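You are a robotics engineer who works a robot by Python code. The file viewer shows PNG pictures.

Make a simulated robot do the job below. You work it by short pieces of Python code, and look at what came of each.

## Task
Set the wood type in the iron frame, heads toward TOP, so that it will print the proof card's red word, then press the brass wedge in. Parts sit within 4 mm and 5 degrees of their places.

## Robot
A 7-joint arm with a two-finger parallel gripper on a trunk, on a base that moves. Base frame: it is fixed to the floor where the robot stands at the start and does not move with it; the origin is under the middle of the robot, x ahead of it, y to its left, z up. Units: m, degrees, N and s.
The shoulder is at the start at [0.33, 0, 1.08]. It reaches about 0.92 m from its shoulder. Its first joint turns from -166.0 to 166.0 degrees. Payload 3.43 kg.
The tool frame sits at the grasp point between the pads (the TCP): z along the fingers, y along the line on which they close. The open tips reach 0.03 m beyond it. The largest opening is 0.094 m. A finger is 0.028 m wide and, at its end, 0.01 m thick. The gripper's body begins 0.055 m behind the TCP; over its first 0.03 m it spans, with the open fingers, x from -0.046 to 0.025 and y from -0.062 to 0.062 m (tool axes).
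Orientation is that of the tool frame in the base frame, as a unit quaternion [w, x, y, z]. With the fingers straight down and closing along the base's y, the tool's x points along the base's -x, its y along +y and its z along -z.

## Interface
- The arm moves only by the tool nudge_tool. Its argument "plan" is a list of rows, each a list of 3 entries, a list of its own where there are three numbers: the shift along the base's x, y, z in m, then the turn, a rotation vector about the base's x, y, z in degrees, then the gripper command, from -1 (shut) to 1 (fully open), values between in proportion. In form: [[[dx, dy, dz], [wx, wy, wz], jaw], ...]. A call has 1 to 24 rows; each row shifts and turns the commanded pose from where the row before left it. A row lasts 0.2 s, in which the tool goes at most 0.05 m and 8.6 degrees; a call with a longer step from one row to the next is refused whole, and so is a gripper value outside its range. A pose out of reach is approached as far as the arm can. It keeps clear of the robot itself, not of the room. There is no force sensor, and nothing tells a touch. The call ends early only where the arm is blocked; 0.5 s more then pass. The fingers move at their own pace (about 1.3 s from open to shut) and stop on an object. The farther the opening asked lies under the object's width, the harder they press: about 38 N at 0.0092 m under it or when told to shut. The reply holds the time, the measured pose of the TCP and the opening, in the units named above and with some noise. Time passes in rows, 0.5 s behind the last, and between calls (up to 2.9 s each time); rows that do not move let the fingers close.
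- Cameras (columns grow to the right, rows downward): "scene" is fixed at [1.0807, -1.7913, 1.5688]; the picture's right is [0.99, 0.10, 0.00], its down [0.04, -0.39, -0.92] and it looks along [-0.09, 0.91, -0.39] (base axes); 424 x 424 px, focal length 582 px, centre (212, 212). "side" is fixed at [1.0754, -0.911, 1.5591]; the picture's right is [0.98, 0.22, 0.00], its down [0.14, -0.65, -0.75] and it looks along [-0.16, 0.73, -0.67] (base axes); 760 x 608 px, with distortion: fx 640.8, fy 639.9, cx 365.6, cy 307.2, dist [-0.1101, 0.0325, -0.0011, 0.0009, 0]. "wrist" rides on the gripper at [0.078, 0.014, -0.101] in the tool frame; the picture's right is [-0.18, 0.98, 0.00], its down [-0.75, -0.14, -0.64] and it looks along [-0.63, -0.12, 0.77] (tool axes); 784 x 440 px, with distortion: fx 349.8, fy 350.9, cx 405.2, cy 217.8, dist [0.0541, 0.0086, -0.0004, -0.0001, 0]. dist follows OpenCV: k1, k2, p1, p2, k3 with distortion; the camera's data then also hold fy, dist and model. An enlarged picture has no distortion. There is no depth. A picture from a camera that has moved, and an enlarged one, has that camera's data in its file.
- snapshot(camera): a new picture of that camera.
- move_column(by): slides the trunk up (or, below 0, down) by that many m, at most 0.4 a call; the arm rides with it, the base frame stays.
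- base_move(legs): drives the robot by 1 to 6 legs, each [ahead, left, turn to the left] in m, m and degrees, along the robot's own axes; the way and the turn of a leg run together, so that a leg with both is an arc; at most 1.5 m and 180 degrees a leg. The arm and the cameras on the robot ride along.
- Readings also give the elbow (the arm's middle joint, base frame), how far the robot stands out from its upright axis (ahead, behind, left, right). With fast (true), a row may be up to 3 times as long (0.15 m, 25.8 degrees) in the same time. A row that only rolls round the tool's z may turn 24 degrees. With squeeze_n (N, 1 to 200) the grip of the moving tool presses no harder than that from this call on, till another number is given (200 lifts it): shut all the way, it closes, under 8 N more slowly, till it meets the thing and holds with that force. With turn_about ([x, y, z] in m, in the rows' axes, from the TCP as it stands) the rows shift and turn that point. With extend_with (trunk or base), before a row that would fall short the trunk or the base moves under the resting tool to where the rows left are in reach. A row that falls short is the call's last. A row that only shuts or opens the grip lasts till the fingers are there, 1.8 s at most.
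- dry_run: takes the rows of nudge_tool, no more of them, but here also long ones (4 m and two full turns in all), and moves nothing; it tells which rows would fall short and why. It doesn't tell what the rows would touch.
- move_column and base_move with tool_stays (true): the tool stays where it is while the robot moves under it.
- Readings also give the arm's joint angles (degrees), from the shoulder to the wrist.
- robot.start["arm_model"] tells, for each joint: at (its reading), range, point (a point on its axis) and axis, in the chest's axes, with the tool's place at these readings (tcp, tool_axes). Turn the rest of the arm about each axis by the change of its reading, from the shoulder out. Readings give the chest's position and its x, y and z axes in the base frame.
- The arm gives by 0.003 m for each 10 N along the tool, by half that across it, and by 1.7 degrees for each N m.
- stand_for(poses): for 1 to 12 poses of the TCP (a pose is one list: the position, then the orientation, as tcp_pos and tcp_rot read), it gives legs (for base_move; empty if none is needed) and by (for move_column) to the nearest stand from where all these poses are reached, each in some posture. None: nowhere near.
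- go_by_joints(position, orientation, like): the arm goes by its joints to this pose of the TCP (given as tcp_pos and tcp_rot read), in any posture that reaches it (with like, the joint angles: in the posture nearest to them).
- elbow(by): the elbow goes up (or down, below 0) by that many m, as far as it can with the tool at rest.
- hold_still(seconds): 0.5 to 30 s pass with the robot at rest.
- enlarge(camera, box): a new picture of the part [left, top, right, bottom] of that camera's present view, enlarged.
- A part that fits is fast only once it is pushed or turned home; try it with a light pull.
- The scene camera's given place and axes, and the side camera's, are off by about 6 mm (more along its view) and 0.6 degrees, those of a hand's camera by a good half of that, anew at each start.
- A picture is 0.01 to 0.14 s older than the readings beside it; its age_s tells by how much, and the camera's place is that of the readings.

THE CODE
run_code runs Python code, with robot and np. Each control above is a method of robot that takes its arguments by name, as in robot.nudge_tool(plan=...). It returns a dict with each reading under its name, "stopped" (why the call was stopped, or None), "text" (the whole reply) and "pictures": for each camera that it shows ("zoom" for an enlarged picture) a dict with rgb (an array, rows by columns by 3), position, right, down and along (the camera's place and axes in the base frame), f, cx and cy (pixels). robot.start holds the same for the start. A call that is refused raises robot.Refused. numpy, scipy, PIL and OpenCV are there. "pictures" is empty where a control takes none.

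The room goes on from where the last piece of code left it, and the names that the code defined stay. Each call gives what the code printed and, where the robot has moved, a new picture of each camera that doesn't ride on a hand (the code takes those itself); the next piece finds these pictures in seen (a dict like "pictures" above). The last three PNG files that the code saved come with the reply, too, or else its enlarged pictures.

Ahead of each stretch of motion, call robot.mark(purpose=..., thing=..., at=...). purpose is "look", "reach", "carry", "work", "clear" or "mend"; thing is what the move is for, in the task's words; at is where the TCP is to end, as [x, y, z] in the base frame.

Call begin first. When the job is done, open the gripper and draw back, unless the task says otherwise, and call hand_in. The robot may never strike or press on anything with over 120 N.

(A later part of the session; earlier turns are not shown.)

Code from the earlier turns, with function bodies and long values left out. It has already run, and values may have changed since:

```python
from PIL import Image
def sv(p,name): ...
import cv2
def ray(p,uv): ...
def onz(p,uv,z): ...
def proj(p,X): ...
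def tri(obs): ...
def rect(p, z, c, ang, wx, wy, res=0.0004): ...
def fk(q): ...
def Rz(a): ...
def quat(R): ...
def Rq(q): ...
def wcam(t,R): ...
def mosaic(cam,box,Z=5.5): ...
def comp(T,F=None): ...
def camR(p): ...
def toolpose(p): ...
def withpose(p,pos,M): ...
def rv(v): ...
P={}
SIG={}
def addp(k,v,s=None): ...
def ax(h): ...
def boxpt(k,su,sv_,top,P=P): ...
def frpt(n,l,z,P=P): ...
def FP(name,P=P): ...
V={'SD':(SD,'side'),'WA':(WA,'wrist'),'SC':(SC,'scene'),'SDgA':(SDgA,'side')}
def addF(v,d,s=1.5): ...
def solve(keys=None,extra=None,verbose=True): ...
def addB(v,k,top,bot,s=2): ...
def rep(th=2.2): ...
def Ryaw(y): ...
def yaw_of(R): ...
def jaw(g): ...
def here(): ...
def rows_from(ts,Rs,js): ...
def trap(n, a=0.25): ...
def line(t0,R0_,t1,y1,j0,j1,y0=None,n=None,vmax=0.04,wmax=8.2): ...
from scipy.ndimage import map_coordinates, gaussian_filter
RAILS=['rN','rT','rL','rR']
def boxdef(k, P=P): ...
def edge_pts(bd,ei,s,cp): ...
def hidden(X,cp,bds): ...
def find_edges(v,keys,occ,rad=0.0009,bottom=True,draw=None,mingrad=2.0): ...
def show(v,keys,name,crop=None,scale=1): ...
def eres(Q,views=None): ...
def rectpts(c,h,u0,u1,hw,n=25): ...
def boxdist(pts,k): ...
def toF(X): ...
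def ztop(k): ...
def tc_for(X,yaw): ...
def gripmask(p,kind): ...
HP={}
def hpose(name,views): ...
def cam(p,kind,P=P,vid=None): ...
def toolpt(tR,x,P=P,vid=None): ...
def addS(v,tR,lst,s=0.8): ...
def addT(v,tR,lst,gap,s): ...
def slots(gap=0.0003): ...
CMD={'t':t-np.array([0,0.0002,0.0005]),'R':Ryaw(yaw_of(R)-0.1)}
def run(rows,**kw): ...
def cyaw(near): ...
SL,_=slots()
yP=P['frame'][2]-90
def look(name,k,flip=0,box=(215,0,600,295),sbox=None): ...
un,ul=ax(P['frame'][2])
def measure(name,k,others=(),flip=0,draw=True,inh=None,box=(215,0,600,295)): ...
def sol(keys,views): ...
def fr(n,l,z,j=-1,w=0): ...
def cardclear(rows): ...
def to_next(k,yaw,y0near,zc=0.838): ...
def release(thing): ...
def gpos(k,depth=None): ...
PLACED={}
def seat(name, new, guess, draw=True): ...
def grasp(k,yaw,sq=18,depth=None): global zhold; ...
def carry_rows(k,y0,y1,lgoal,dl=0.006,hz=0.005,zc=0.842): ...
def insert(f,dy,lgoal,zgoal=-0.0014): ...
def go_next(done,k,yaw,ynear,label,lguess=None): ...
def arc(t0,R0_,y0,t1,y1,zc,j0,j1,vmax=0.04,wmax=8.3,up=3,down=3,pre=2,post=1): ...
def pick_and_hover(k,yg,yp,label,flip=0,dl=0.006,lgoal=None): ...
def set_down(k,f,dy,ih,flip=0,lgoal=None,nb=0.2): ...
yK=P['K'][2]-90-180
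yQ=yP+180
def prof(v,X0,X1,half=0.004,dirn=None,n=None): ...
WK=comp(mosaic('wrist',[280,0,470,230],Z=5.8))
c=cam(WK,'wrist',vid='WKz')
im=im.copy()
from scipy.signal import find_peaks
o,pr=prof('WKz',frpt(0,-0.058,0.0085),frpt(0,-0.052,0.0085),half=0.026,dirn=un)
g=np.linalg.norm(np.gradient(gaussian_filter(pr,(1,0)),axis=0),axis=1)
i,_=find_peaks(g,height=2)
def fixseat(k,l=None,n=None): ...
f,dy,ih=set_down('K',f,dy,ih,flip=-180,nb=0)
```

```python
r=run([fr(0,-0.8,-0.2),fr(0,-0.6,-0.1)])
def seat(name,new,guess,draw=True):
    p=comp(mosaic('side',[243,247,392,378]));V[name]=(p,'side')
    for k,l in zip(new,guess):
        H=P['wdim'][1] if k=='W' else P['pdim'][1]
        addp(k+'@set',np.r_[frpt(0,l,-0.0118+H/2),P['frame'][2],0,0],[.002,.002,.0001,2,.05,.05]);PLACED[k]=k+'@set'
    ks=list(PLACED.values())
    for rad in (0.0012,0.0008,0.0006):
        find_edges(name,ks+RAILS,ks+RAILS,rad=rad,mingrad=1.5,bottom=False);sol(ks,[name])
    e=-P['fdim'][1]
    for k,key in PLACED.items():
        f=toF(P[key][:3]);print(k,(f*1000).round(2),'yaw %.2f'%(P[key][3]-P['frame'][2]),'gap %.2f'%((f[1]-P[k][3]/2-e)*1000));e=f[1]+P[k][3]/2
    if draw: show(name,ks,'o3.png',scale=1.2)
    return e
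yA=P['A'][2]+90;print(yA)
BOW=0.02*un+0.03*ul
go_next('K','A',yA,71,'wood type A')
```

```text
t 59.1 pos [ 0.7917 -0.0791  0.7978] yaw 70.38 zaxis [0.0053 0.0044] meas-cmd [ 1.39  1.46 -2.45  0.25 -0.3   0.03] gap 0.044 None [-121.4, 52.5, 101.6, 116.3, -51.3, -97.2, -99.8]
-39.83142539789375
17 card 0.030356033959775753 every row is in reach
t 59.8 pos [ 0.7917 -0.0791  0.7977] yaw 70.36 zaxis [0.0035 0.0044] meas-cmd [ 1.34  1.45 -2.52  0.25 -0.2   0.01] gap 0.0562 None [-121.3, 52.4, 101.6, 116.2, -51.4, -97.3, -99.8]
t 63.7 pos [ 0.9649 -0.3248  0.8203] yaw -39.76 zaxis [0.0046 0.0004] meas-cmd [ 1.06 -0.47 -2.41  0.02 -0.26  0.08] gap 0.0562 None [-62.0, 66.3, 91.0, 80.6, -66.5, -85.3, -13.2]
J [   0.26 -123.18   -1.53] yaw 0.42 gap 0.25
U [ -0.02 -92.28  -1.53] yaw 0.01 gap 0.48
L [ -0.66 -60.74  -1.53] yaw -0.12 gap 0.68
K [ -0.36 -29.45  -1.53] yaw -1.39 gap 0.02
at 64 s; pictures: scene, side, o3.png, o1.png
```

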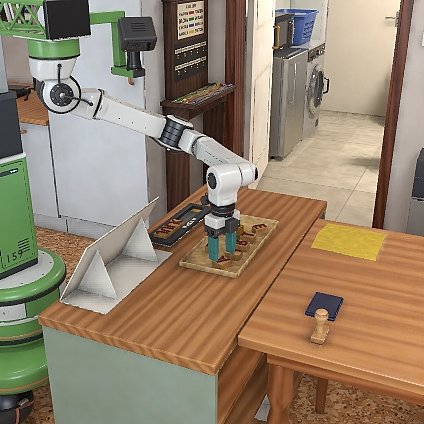

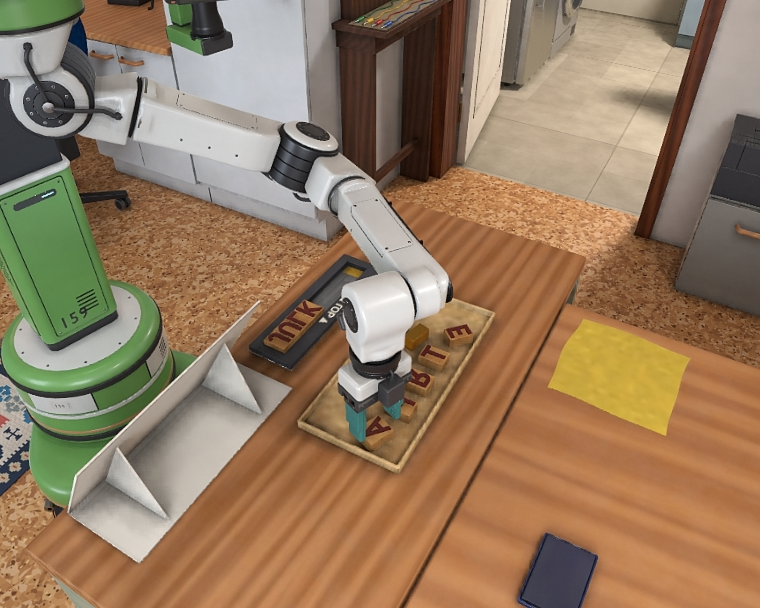

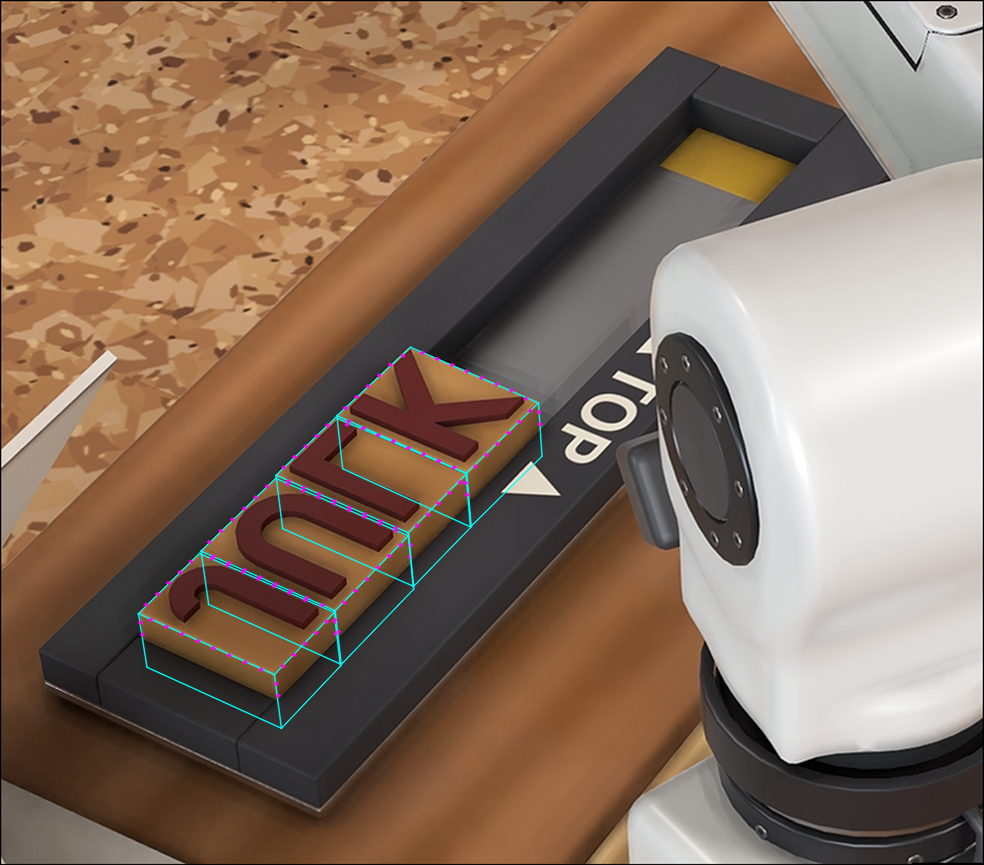

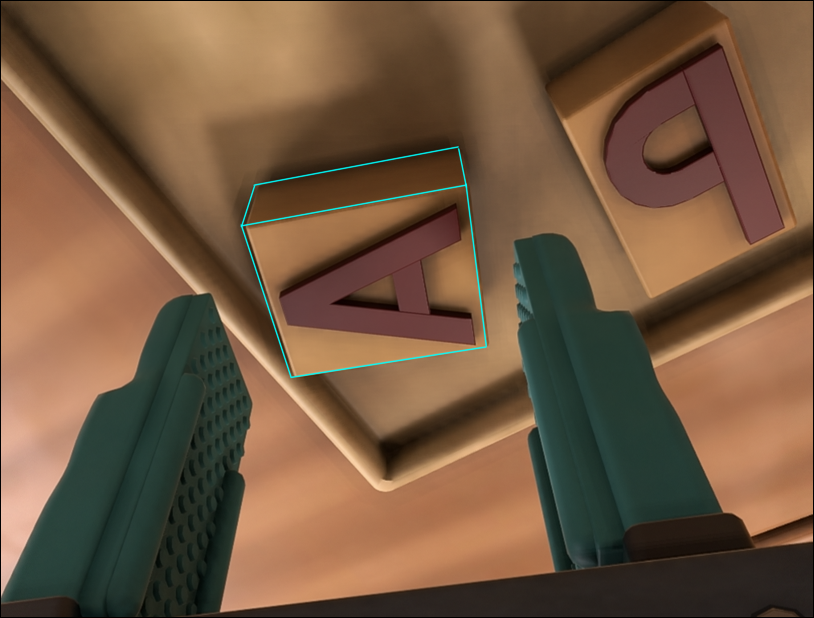

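```python
CMD['t']=CMD['t']+[0.0007,0,-0.0018]
f,dy,ih=pick_and_hover('A',yA,yQ,'wood type A',flip=-180,dl=0.006)
```

```text
t 66.2 pos [ 0.964  -0.3244  0.8004] yaw -39.69 zaxis [-0.0023 -0.0016] meas-cmd [ 0.14 -0.11  0.66 -0.09  0.13  0.14] gap 0.0441 None [-61.6, 65.3, 92.6, 78.6, -66.2, -83.0, -12.6]
21 card 0.055080328902811324
every row is in reach
t 70.7 pos [ 0.8051 -0.0394  0.8163] yaw 70.80 zaxis [-0.0007  0.0027] meas-cmd [-0.62  1.25  1.04  0.15  0.04  0.01] gap 0.0441 None [-122.0, 55.4, 97.5, 112.7, -55.3, -97.0, -95.0]
A@A_1 n,l,z mm [-0.45 12.96 14.66] yaw 0.14 tilt [-1.27  0.31] in tool [ 0.42 -0.05 33.7 ] pose corr [ 0.42 -0.68 -0.24] rms [0.82, 0.62]
at 71 s; pictures: scene, side, o1.png, o2.png
```

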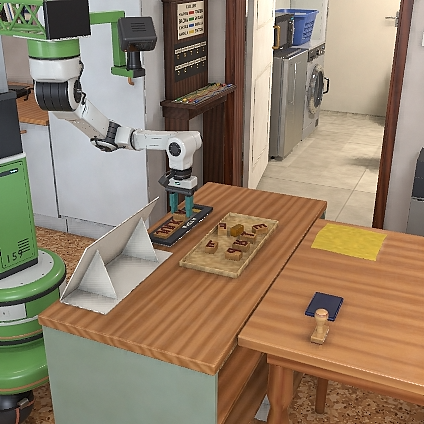

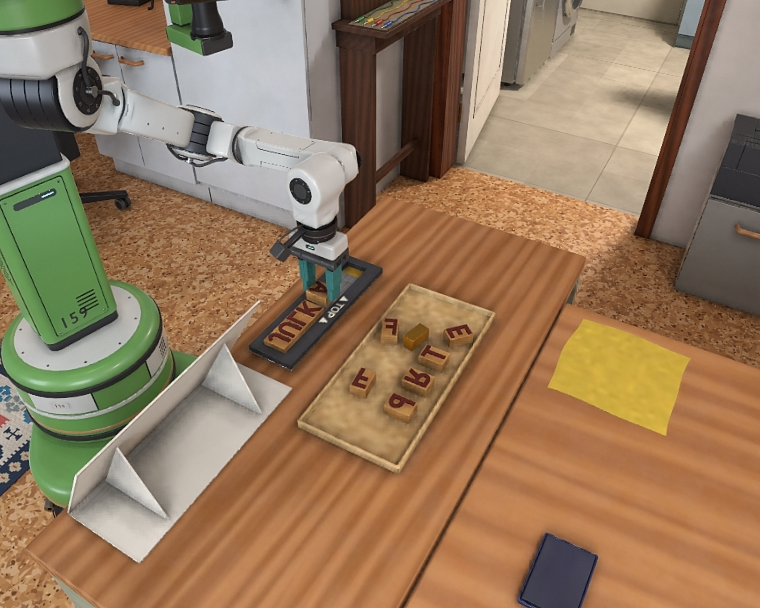

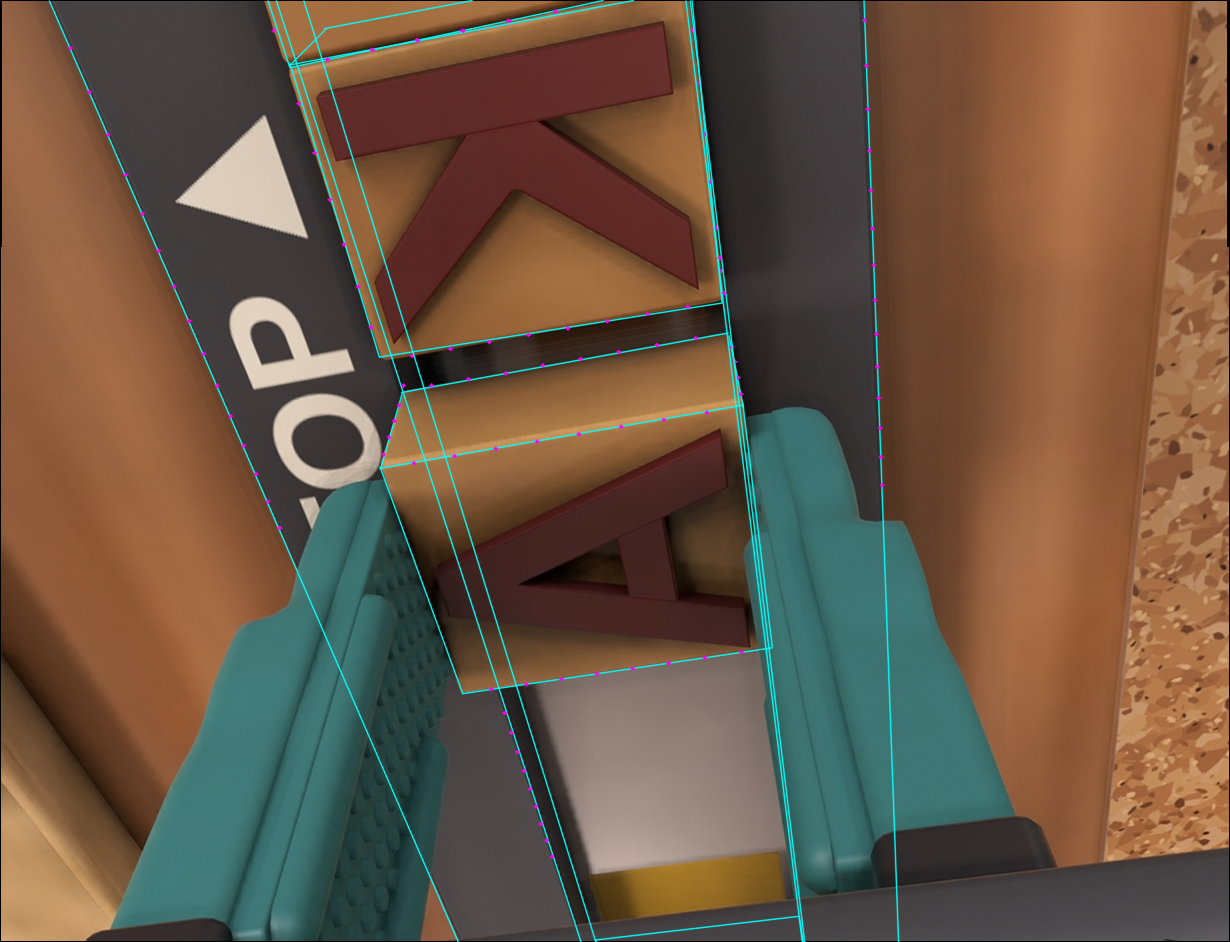

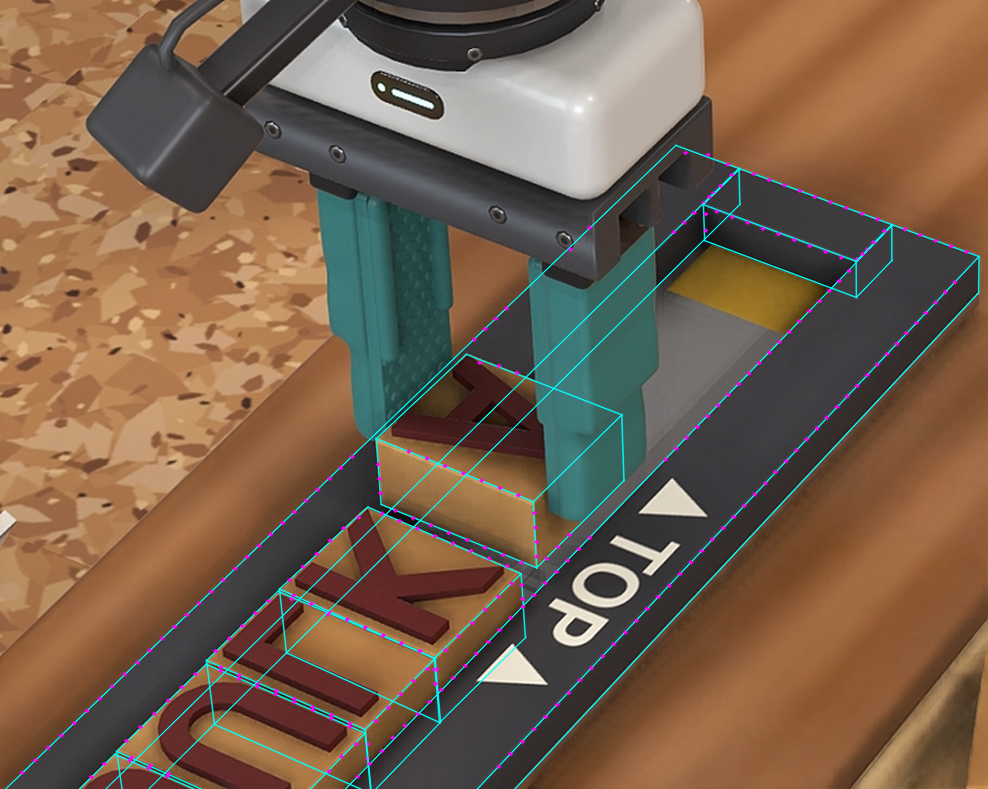

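```python
f,dy,ih=set_down('A',f,dy,ih,flip=-180,nb=0.1,lgoal=SL['A']-0.0007)
```

```text
t 71.6 pos [ 0.8056 -0.0384  0.8128] yaw 70.81 zaxis [-0.0008  0.0028] meas-cmd [-0.48  2.38  0.6   0.16  0.05  0.15] gap 0.0441 None [-121.9, 55.2, 97.6, 112.4, -55.0, -96.8, -94.8]
A@A_2 n,l,z mm [ 0.55 12.75 12.28] yaw 0.52 tilt [0.13 0.  ] in tool [ 0.77  0.01 33.61] pose corr [ 0.99 -1.92  0.79] rms [0.86, 0.8]
t 72.8 pos [ 0.8039 -0.0457  0.7995] yaw 70.42 zaxis [-0.0004  0.0025] meas-cmd [0.6  0.98 0.98 0.15 0.02 0.28] gap 0.0441 None [-122.3, 54.1, 99.4, 112.1, -53.4, -95.7, -94.5]
A@A_3 n,l,z mm [-0.06  6.93 -1.64] yaw -0.09 tilt [ 0.08 -0.06] in tool [ 0.58 -0.22 33.78] pose corr [-0.09  0.08  0.35] rms [1.08, 0.71]
at 73 s; pictures: scene, side, o1.png, o2.png
```

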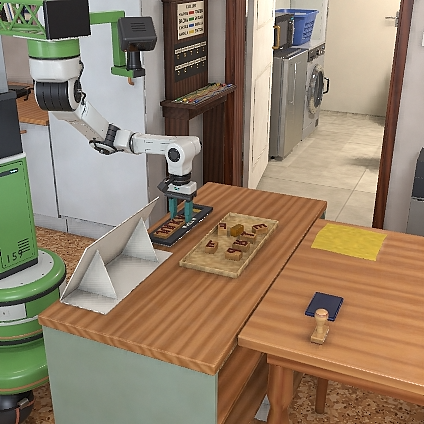

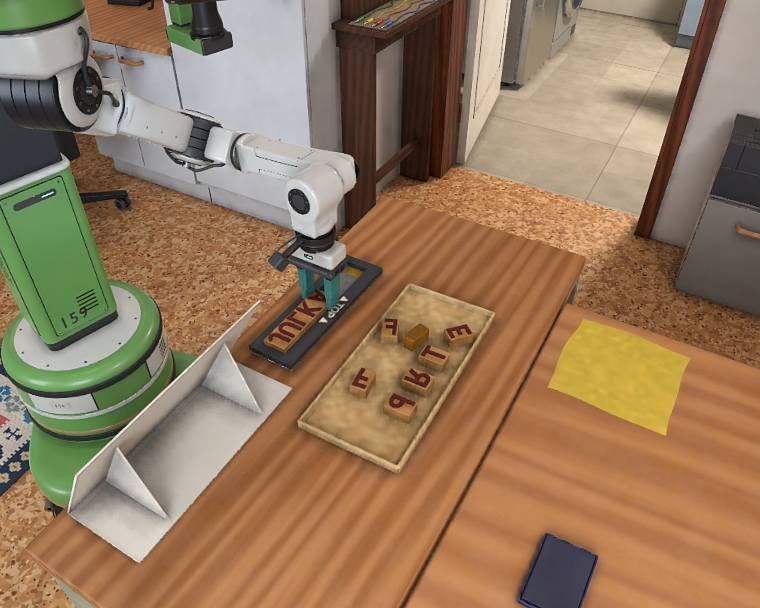

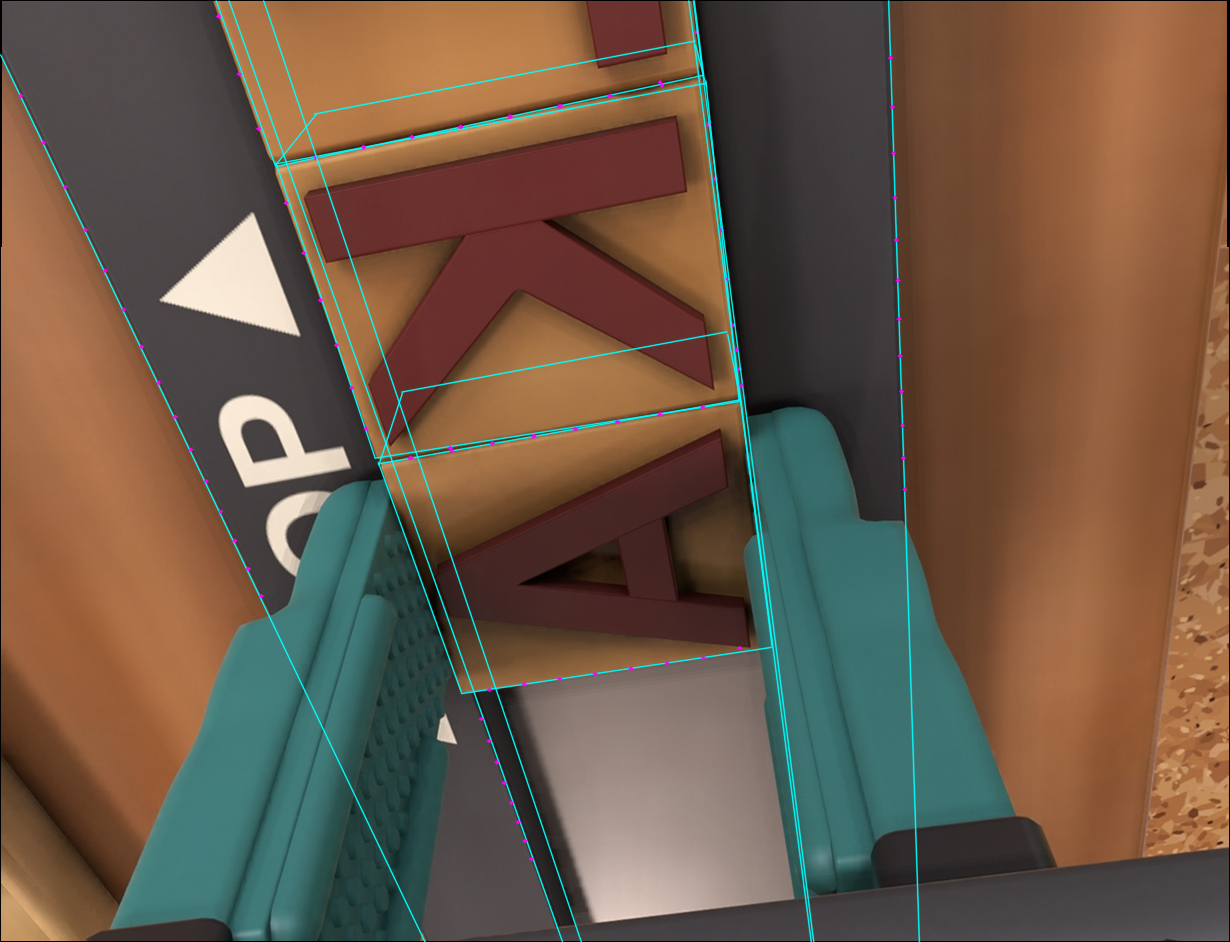

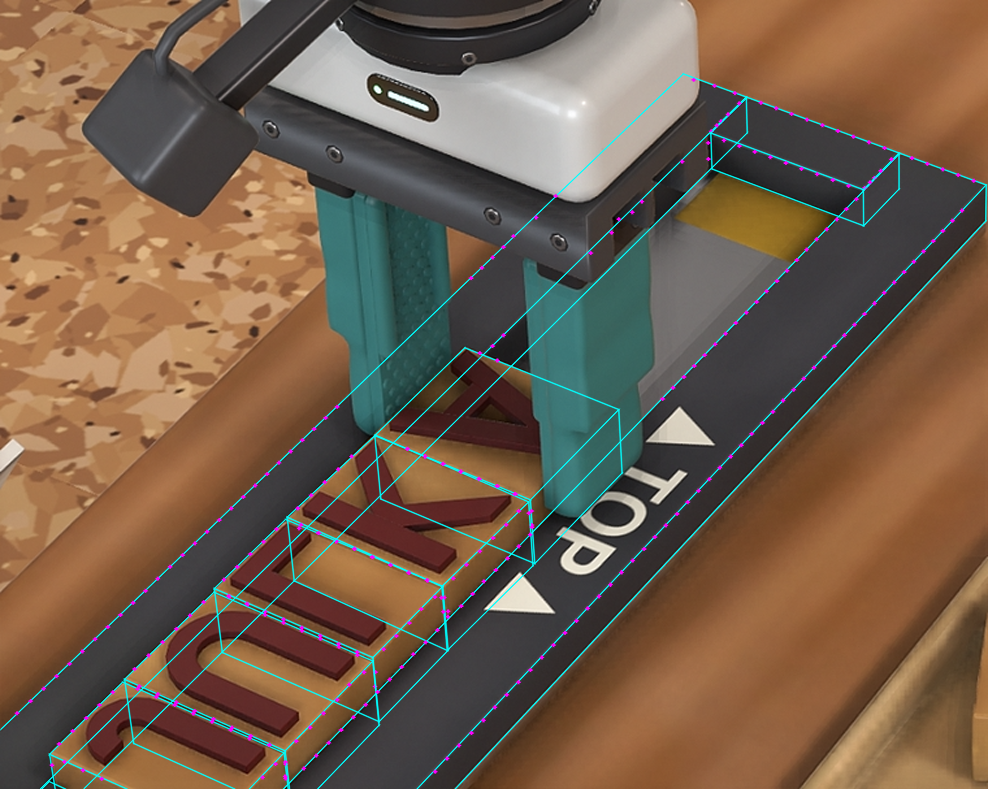

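```python
BOW=np.zeros(3)
yF2=P['F2'][2]+90
go_next('A','F2',yF2,71,'wood type F')
```

```text
13 card 0.03517512039614604 every row is in reach
t 74.0 pos [ 0.8024 -0.046   0.7995] yaw 70.30 zaxis [0.0006 0.0016] meas-cmd [-0.84  0.7   1.06  0.09 -0.04  0.16] gap 0.0562 None [-122.4, 54.0, 99.5, 112.0, -53.3, -95.6, -94.5]
t 77.0 pos [ 0.9254 -0.2263  0.8222] yaw -11.79 zaxis [0.003  0.0024] meas-cmd [ 0.69  1.12 -0.47  0.14 -0.17  0.07] gap 0.0562 None [-79.7, 64.2, 93.7, 94.0, -63.9, -88.5, -36.9]
J [   0.25 -123.29   -1.53] yaw 0.28 gap 0.14
U [ -0.06 -92.44  -1.53] yaw -0.45 gap 0.44
L [ -0.53 -61.32  -1.53] yaw -0.34 gap 0.26
K [ -0.39 -29.66  -1.53] yaw -0.19 gap 0.39
A [-0.29  6.42 -1.53] yaw -0.48 gap -0.17
at 77 s; pictures: scene, side, o3.png, o1.png
```

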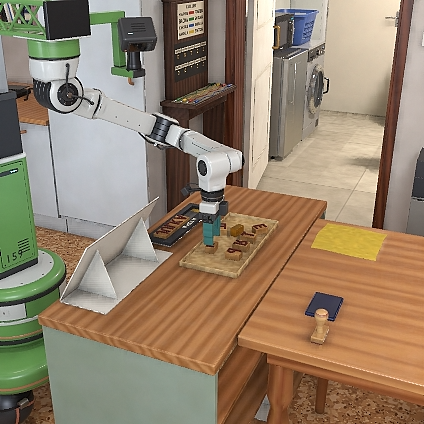

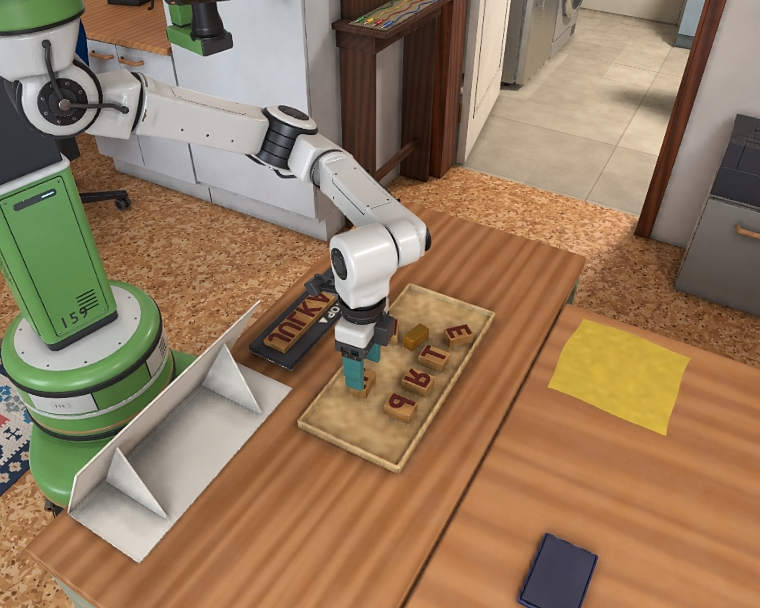

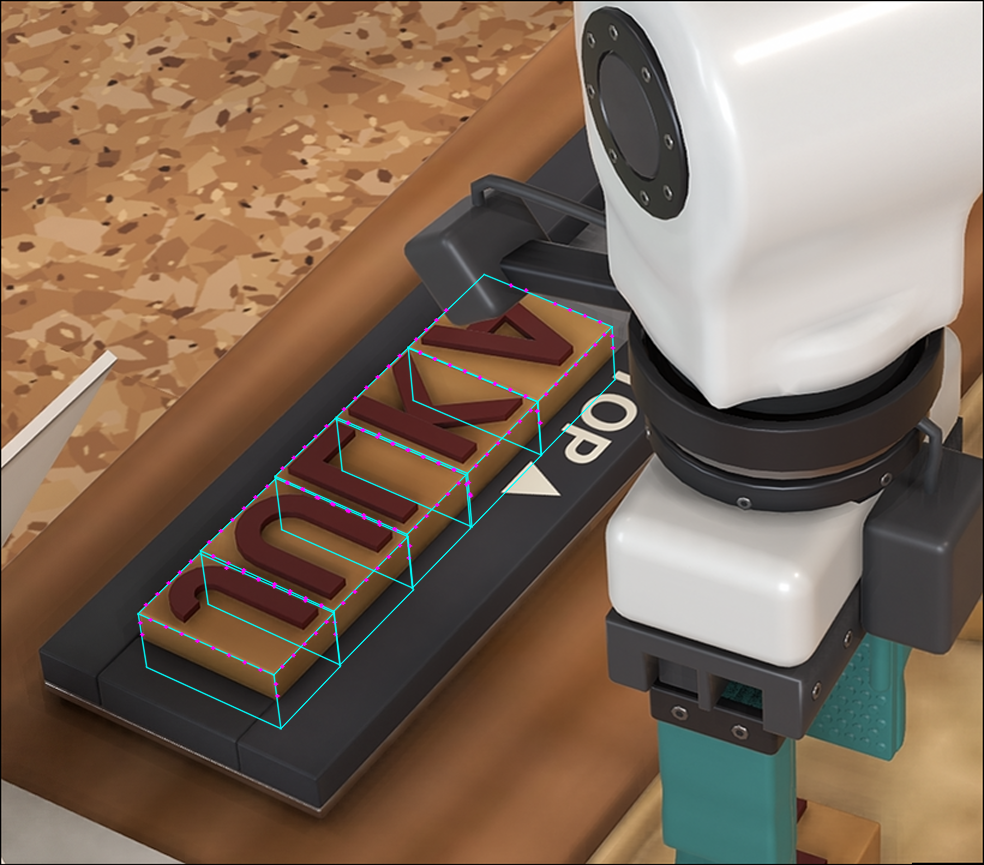

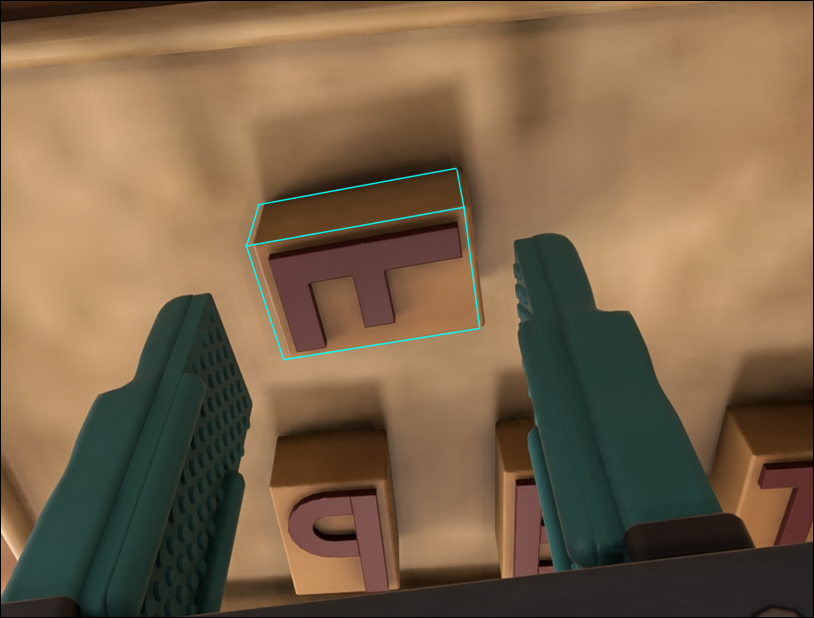

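```python
f,dy,ih=pick_and_hover('F2',yF2,yQ,'wood type F',flip=-180,dl=0.006)
```

```text
t 79.4 pos [ 0.9246 -0.2263  0.7996] yaw -11.67 zaxis [0.0004 0.0018] meas-cmd [-0.11  1.11 -0.14  0.1  -0.02  0.19] gap 0.044 None [-79.7, 62.4, 94.9, 92.2, -62.1, -86.8, -36.0]
17 card 0.04474692664510329
every row is in reach
t 83.1 pos [ 0.8165 -0.0078  0.8156] yaw 70.99 zaxis [-0.0021  0.0037] meas-cmd [-0.26  1.    0.35  0.21  0.12  0.2 ] gap 0.044 None [-122.5, 56.7, 95.6, 108.6, -56.6, -95.8, -90.2]
F2@F2_1 n,l,z mm [-1.08 46.96 14.1 ] yaw 0.23 tilt [-1.24  0.33] in tool [-0.22 -0.06 33.75] pose corr [-0.59 -0.52 -0.06] rms [0.52, 0.61]
at 83 s; pictures: scene, side, o1.png, o2.png
```

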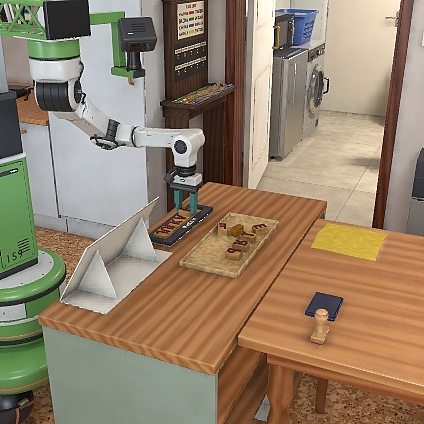

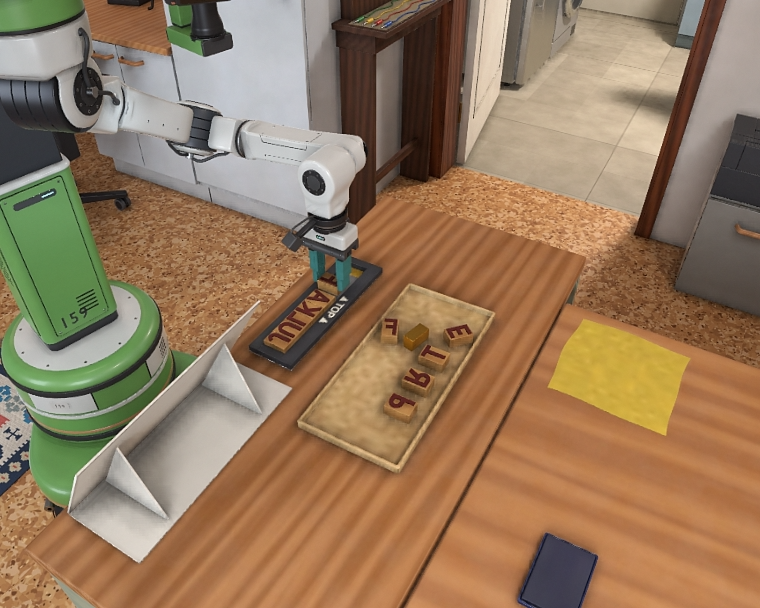

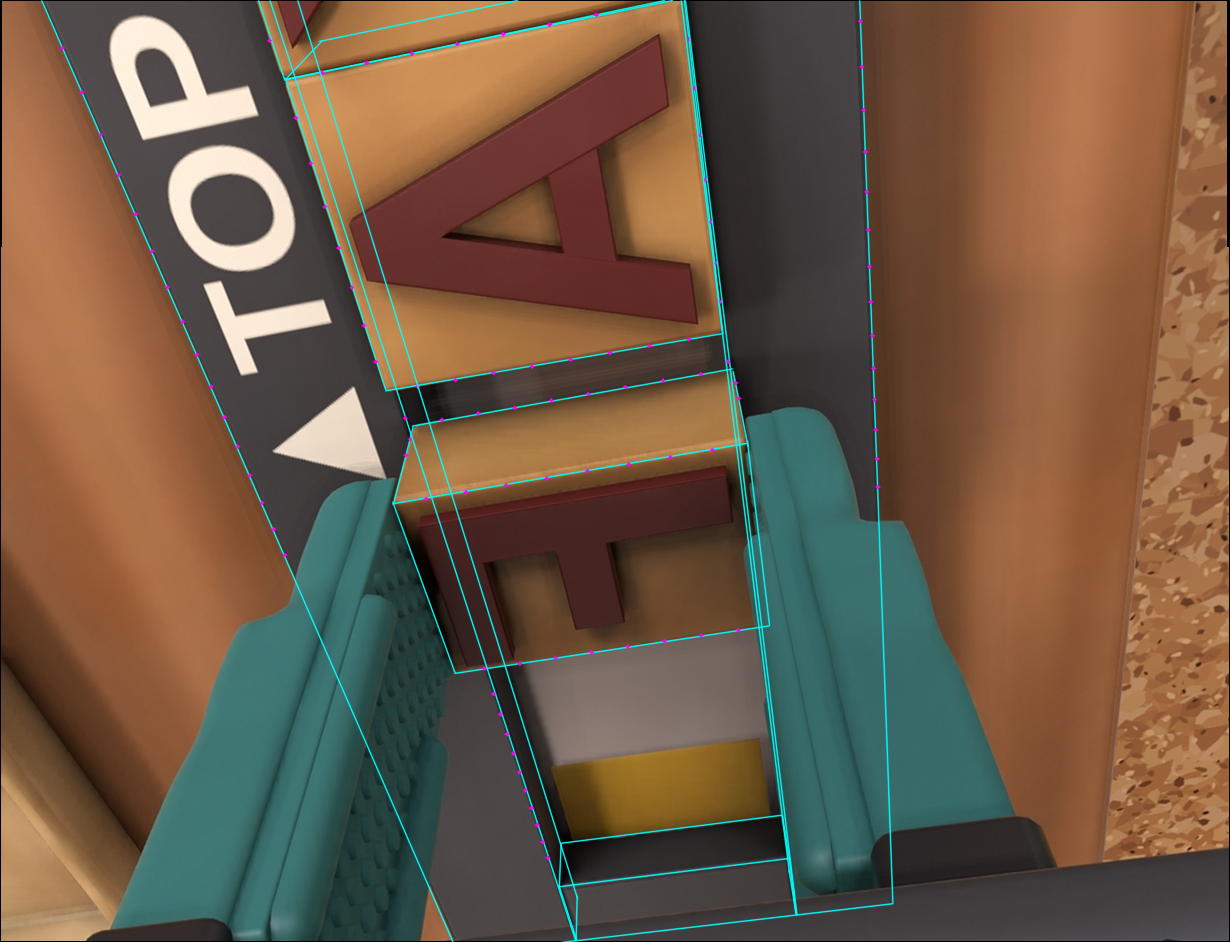

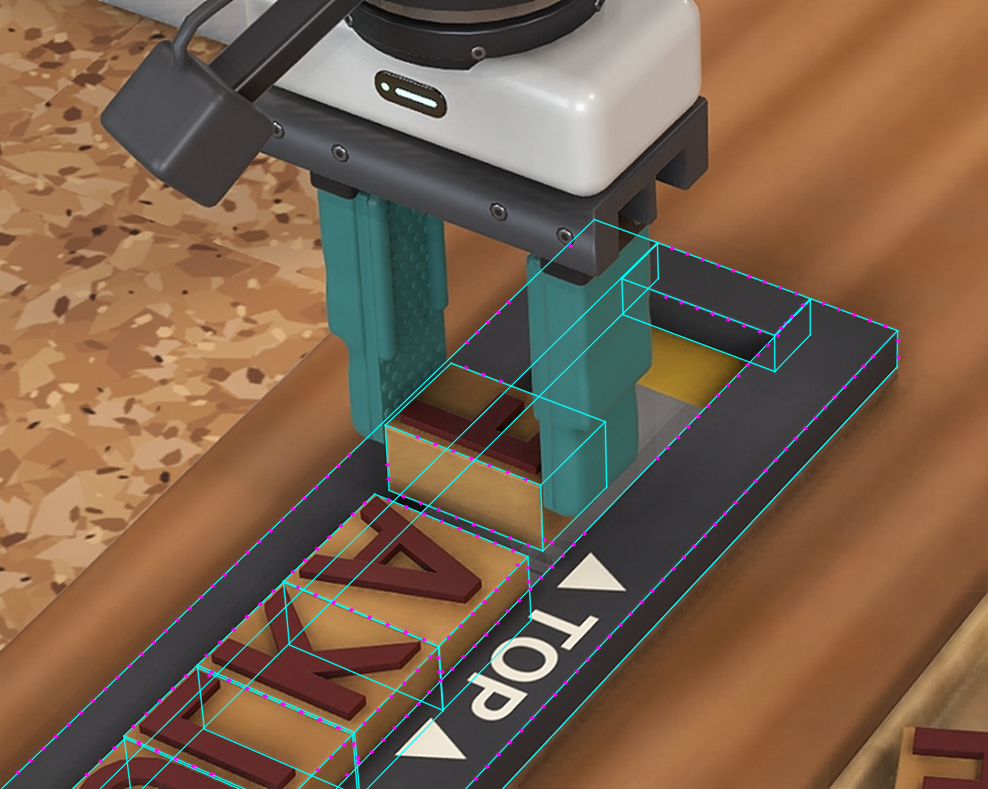

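```python
f,dy,ih=set_down('F2',f,dy,ih,flip=-180,nb=0.25,lgoal=SL['F2']-0.0006)
```

```text
t 83.8 pos [ 0.8171 -0.0079  0.8133] yaw 70.85 zaxis [-0.0023  0.0038] meas-cmd [-0.48  1.19  0.56  0.22  0.13  0.28] gap 0.044 None [-122.5, 56.5, 95.8, 108.3, -56.4, -95.5, -90.0]
F2@F2_2 n,l,z mm [-0.72 47.03 11.61] yaw 0.13 tilt [-1.21  0.35] in tool [-0.25 -0.06 33.75] pose corr [-0.79 -0.53 -0.26] rms [0.57, 0.59]
NOT CENTRED
at 84 s; pictures: scene, side, o1.png
```

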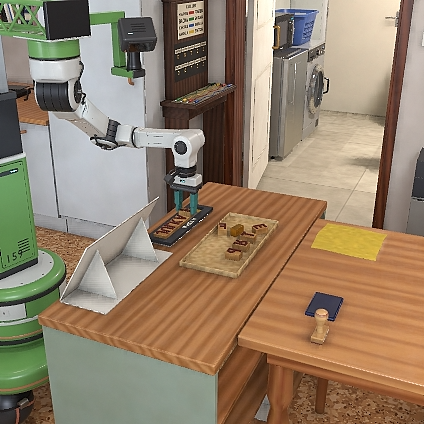

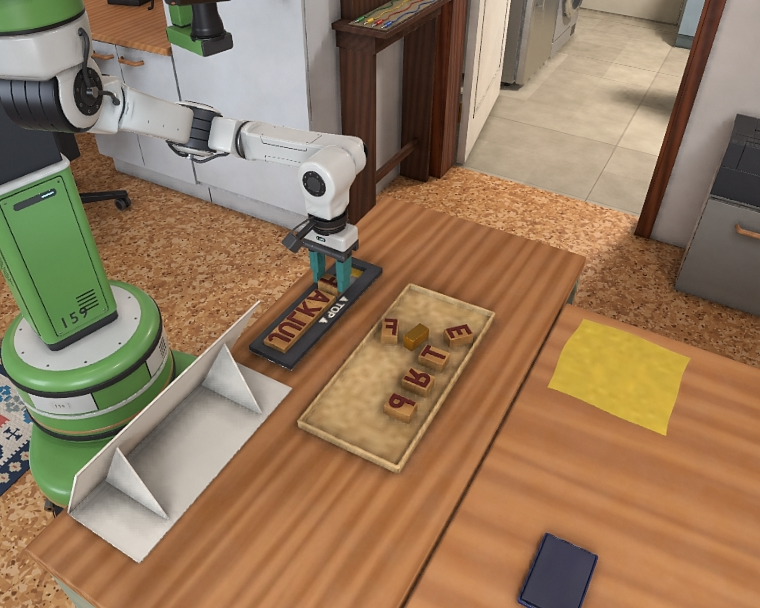

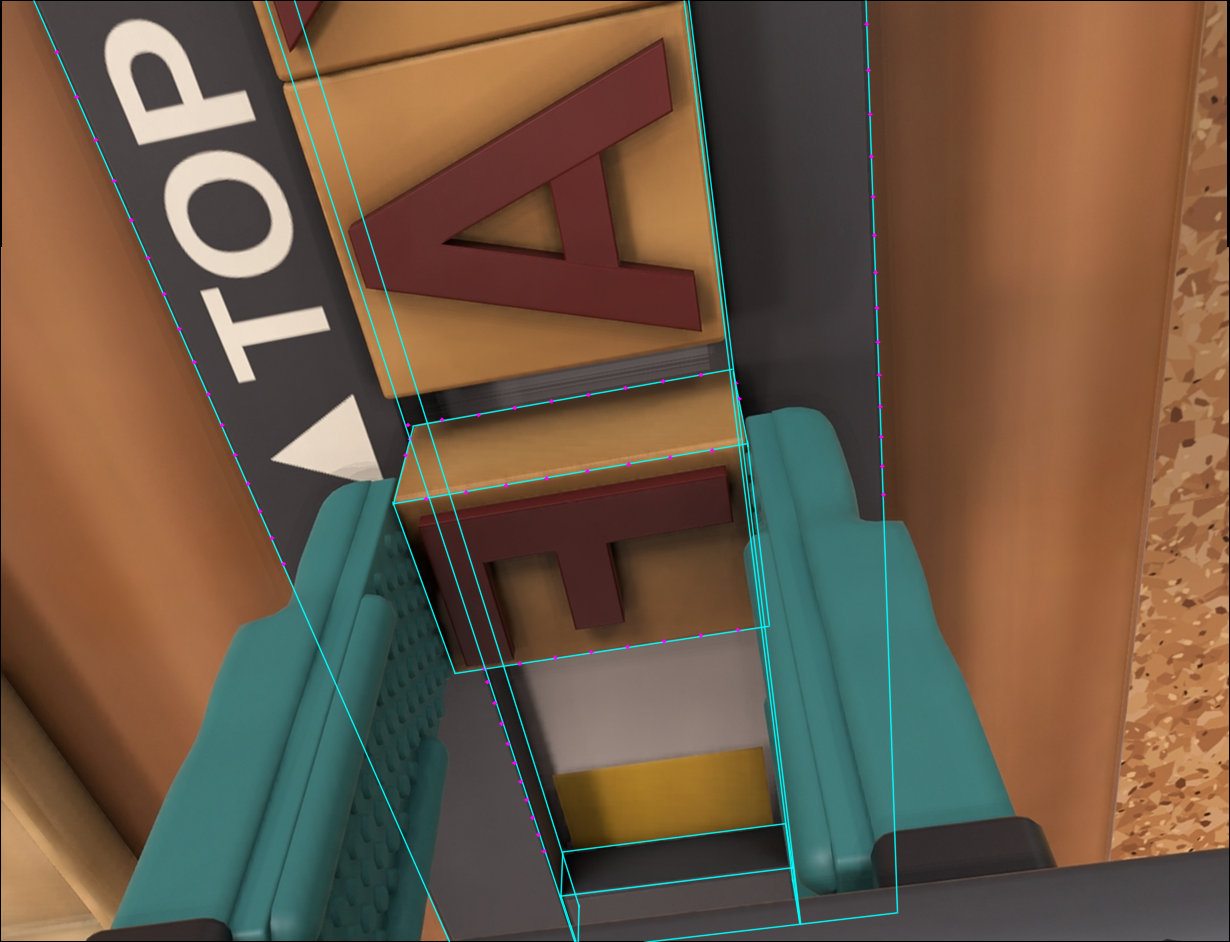

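```python
def insert(f,dy,lgoal,zgoal=-0.0014):
    n=-f[0]*1000;dl=(lgoal-f[1])*1000;dz=(zgoal-f[2])*1000
    return run([fr(n,0,dz*0.04,w=-dy),fr(0,0,dz*0.2),fr(0,dl*0.15,dz*0.3),fr(0,dl*0.45,dz*0.28),fr(0,dl*0.4,dz*0.18)])
def set_down(k,f,dy,ih,flip=0,lgoal=None,nb=0.1):
    lg=SL[k] if lgoal is None else lgoal;oth=list(PLACED.values())
    n=-f[0]*1000-nb;dz=11.6-f[2]*1000
    run([fr(n*0.6,0,dz/2,w=-dy/2),fr(n*0.4,0,dz/2,w=-dy/2)])
    f,dy,ih=measure(k+'_2',k,others=oth,inh=ih,flip=flip,draw=False)
    if abs(f[0])>0.001 or abs((dy+90)%180-90)>0.9: print('NOT CENTRED');show('W'+k+'_2',[k+'@'+k+'_2']+RAILS,'o1.png');return f,dy,ih
    zg=max(-0.0014,0.0008-(ih[2]-0.030))
    insert(f+[nb/1000,0,0],dy,lg,zg)
    return measure(k+'_3',k,others=oth,inh=ih,flip=flip)
insert(f,dy,SL['F2']-0.0006)
f,dy,ih=measure('F2_3','F2',others=list(PLACED.values()),inh=ih,flip=-180)
```

```text
t 85.3 pos [ 0.8145 -0.015   0.8012] yaw 70.51 zaxis [-0.0012  0.0018] meas-cmd [-1.4   1.11  1.47  0.1   0.07  0.07] gap 0.044 None [-122.7, 55.4, 97.2, 108.1, -55.0, -94.6, -89.9]
F2@F2_3 n,l,z mm [ 0.62 36.21  4.08] yaw -0.28 tilt [-2.64  0.07] in tool [ 3.54 -0.64 28.94] pose corr [ 0.16 -0.3  -0.49] rms [0.57, 0.82]
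at 85 s; pictures: scene, side, o1.png, o2.png
```

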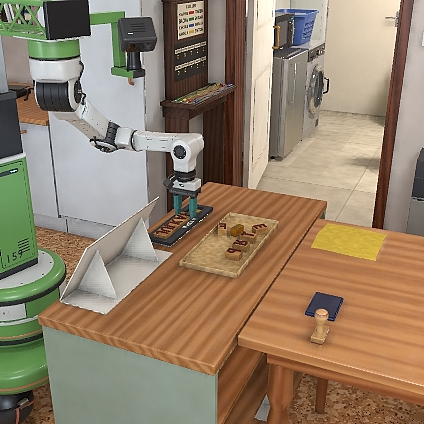

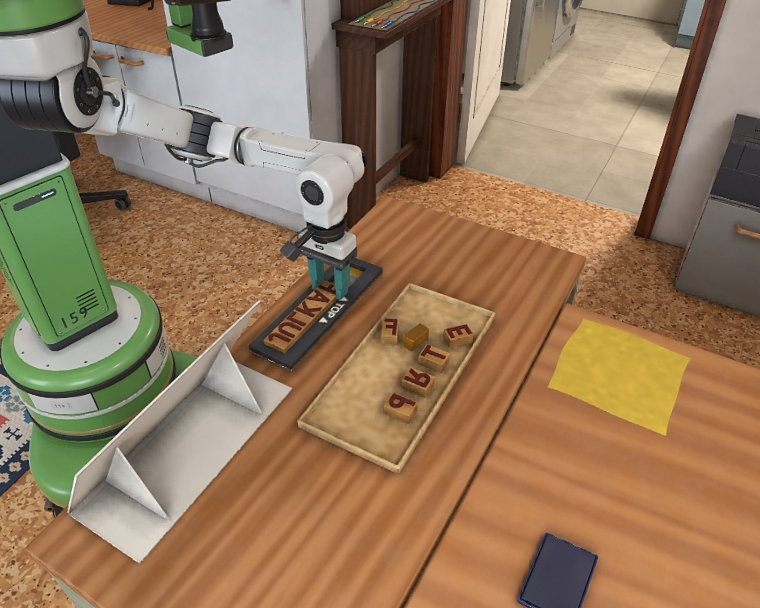

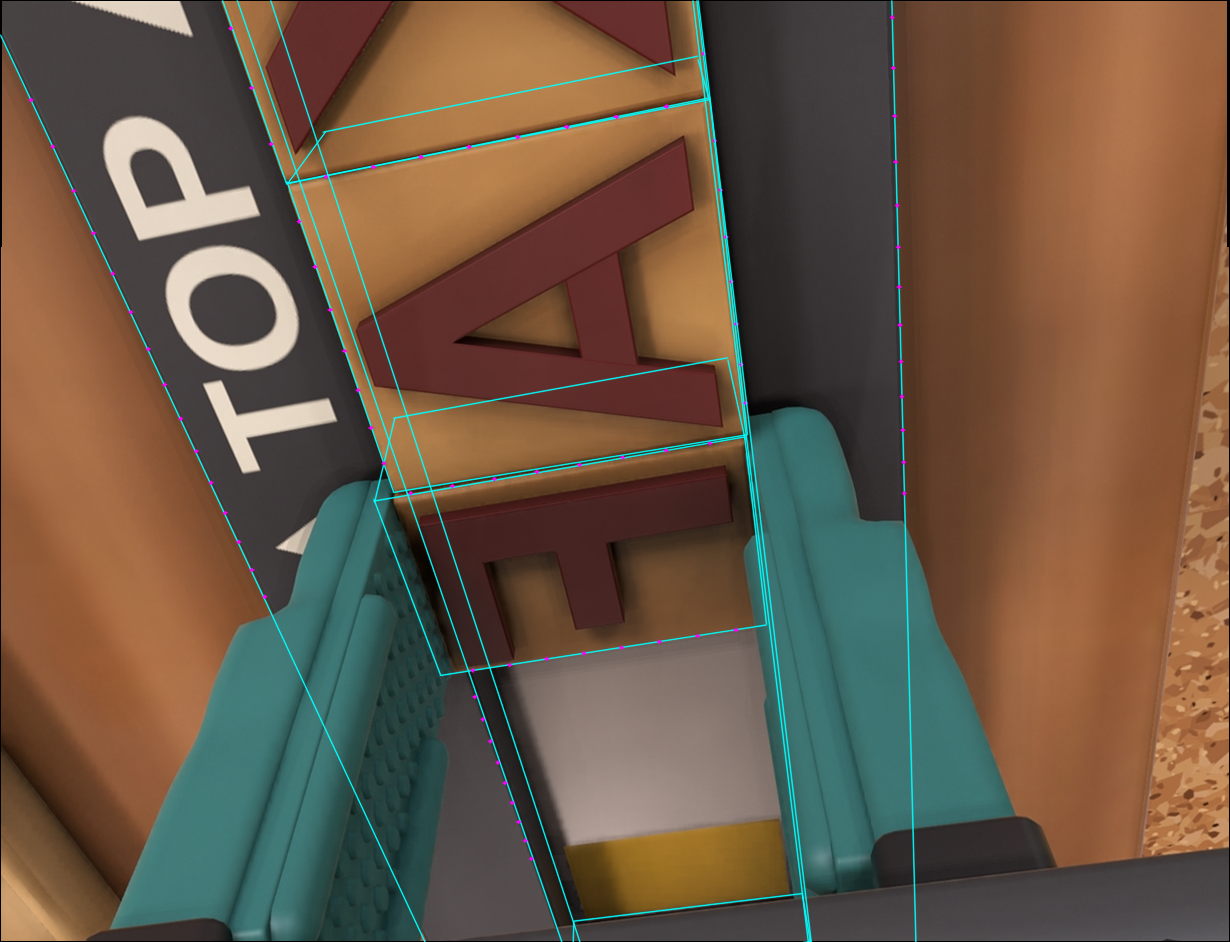

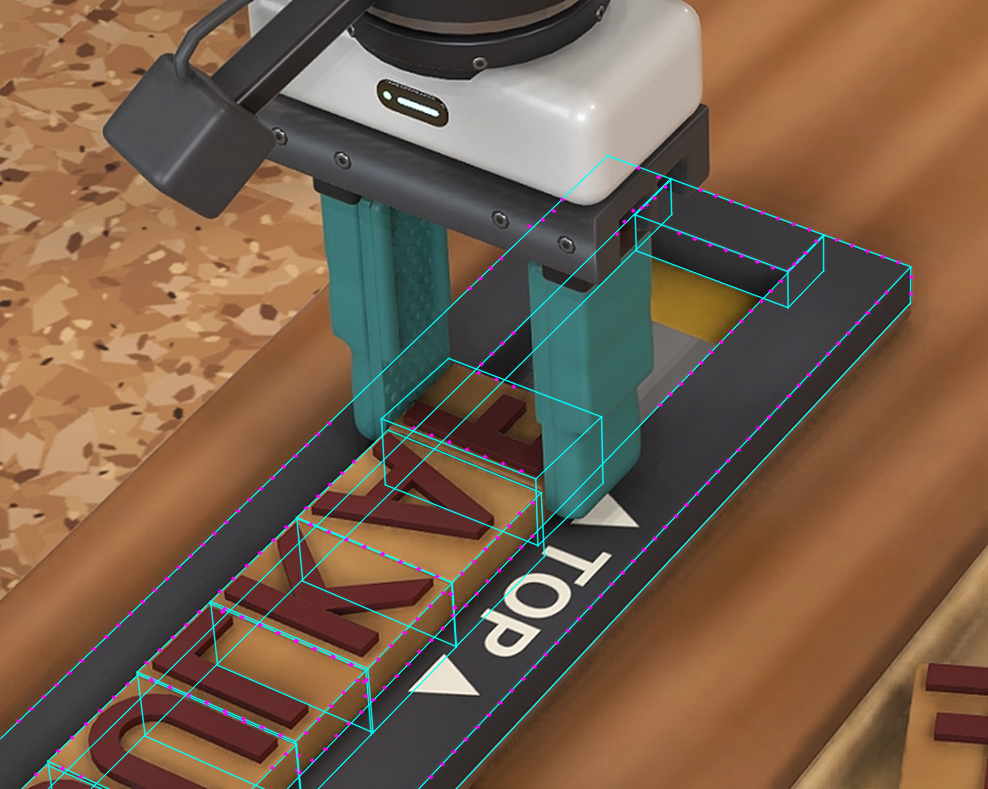

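```python
t,R,_=here();print('F by the hand pose',toF(t+P['pF2_3'][:3]+R@np.array([-0.00025,0,0.03375]))*1000)
yF1=P['F1'][2]-90
go_next('F2','F1',yF1,71,'wood type F',lguess=0.040)
```

```text
F by the hand pose [-0.0104 40.0077 -0.7208]
11 card 0.10651607158610998 every row is in reach
t 86.3 pos [ 0.8148 -0.015   0.8006] yaw 70.50 zaxis [-0.0008  0.0007] meas-cmd [-1.15  1.09  0.91  0.04  0.05  0.06] gap 0.0561 None [-122.7, 55.3, 97.2, 108.0, -55.0, -94.5, -89.8]
t 89.1 pos [ 0.9448 -0.098   0.8229] yaw 5.38 zaxis [-0.0037 -0.0008] meas-cmd [-1.12  0.29  0.2  -0.04  0.21  0.09] gap 0.0561 None [-92.7, 65.4, 92.8, 88.6, -65.6, -87.0, -35.8]
J [   0.27 -123.17   -1.53] yaw 1.05 gap 0.26
U [ -0.14 -92.12  -1.53] yaw -0.19 gap 0.64
L [ -0.72 -61.5   -1.54] yaw 0.26 gap -0.25
K [ -0.5  -29.8   -1.53] yaw -0.27 gap 0.43
A [-0.41  6.49 -1.53] yaw 0.34 gap 0.04
F2 [ 0.24 39.9  -1.54] yaw 0.45 gap 0.06
at 89 s; pictures: scene, side, o3.png, o1.png
```

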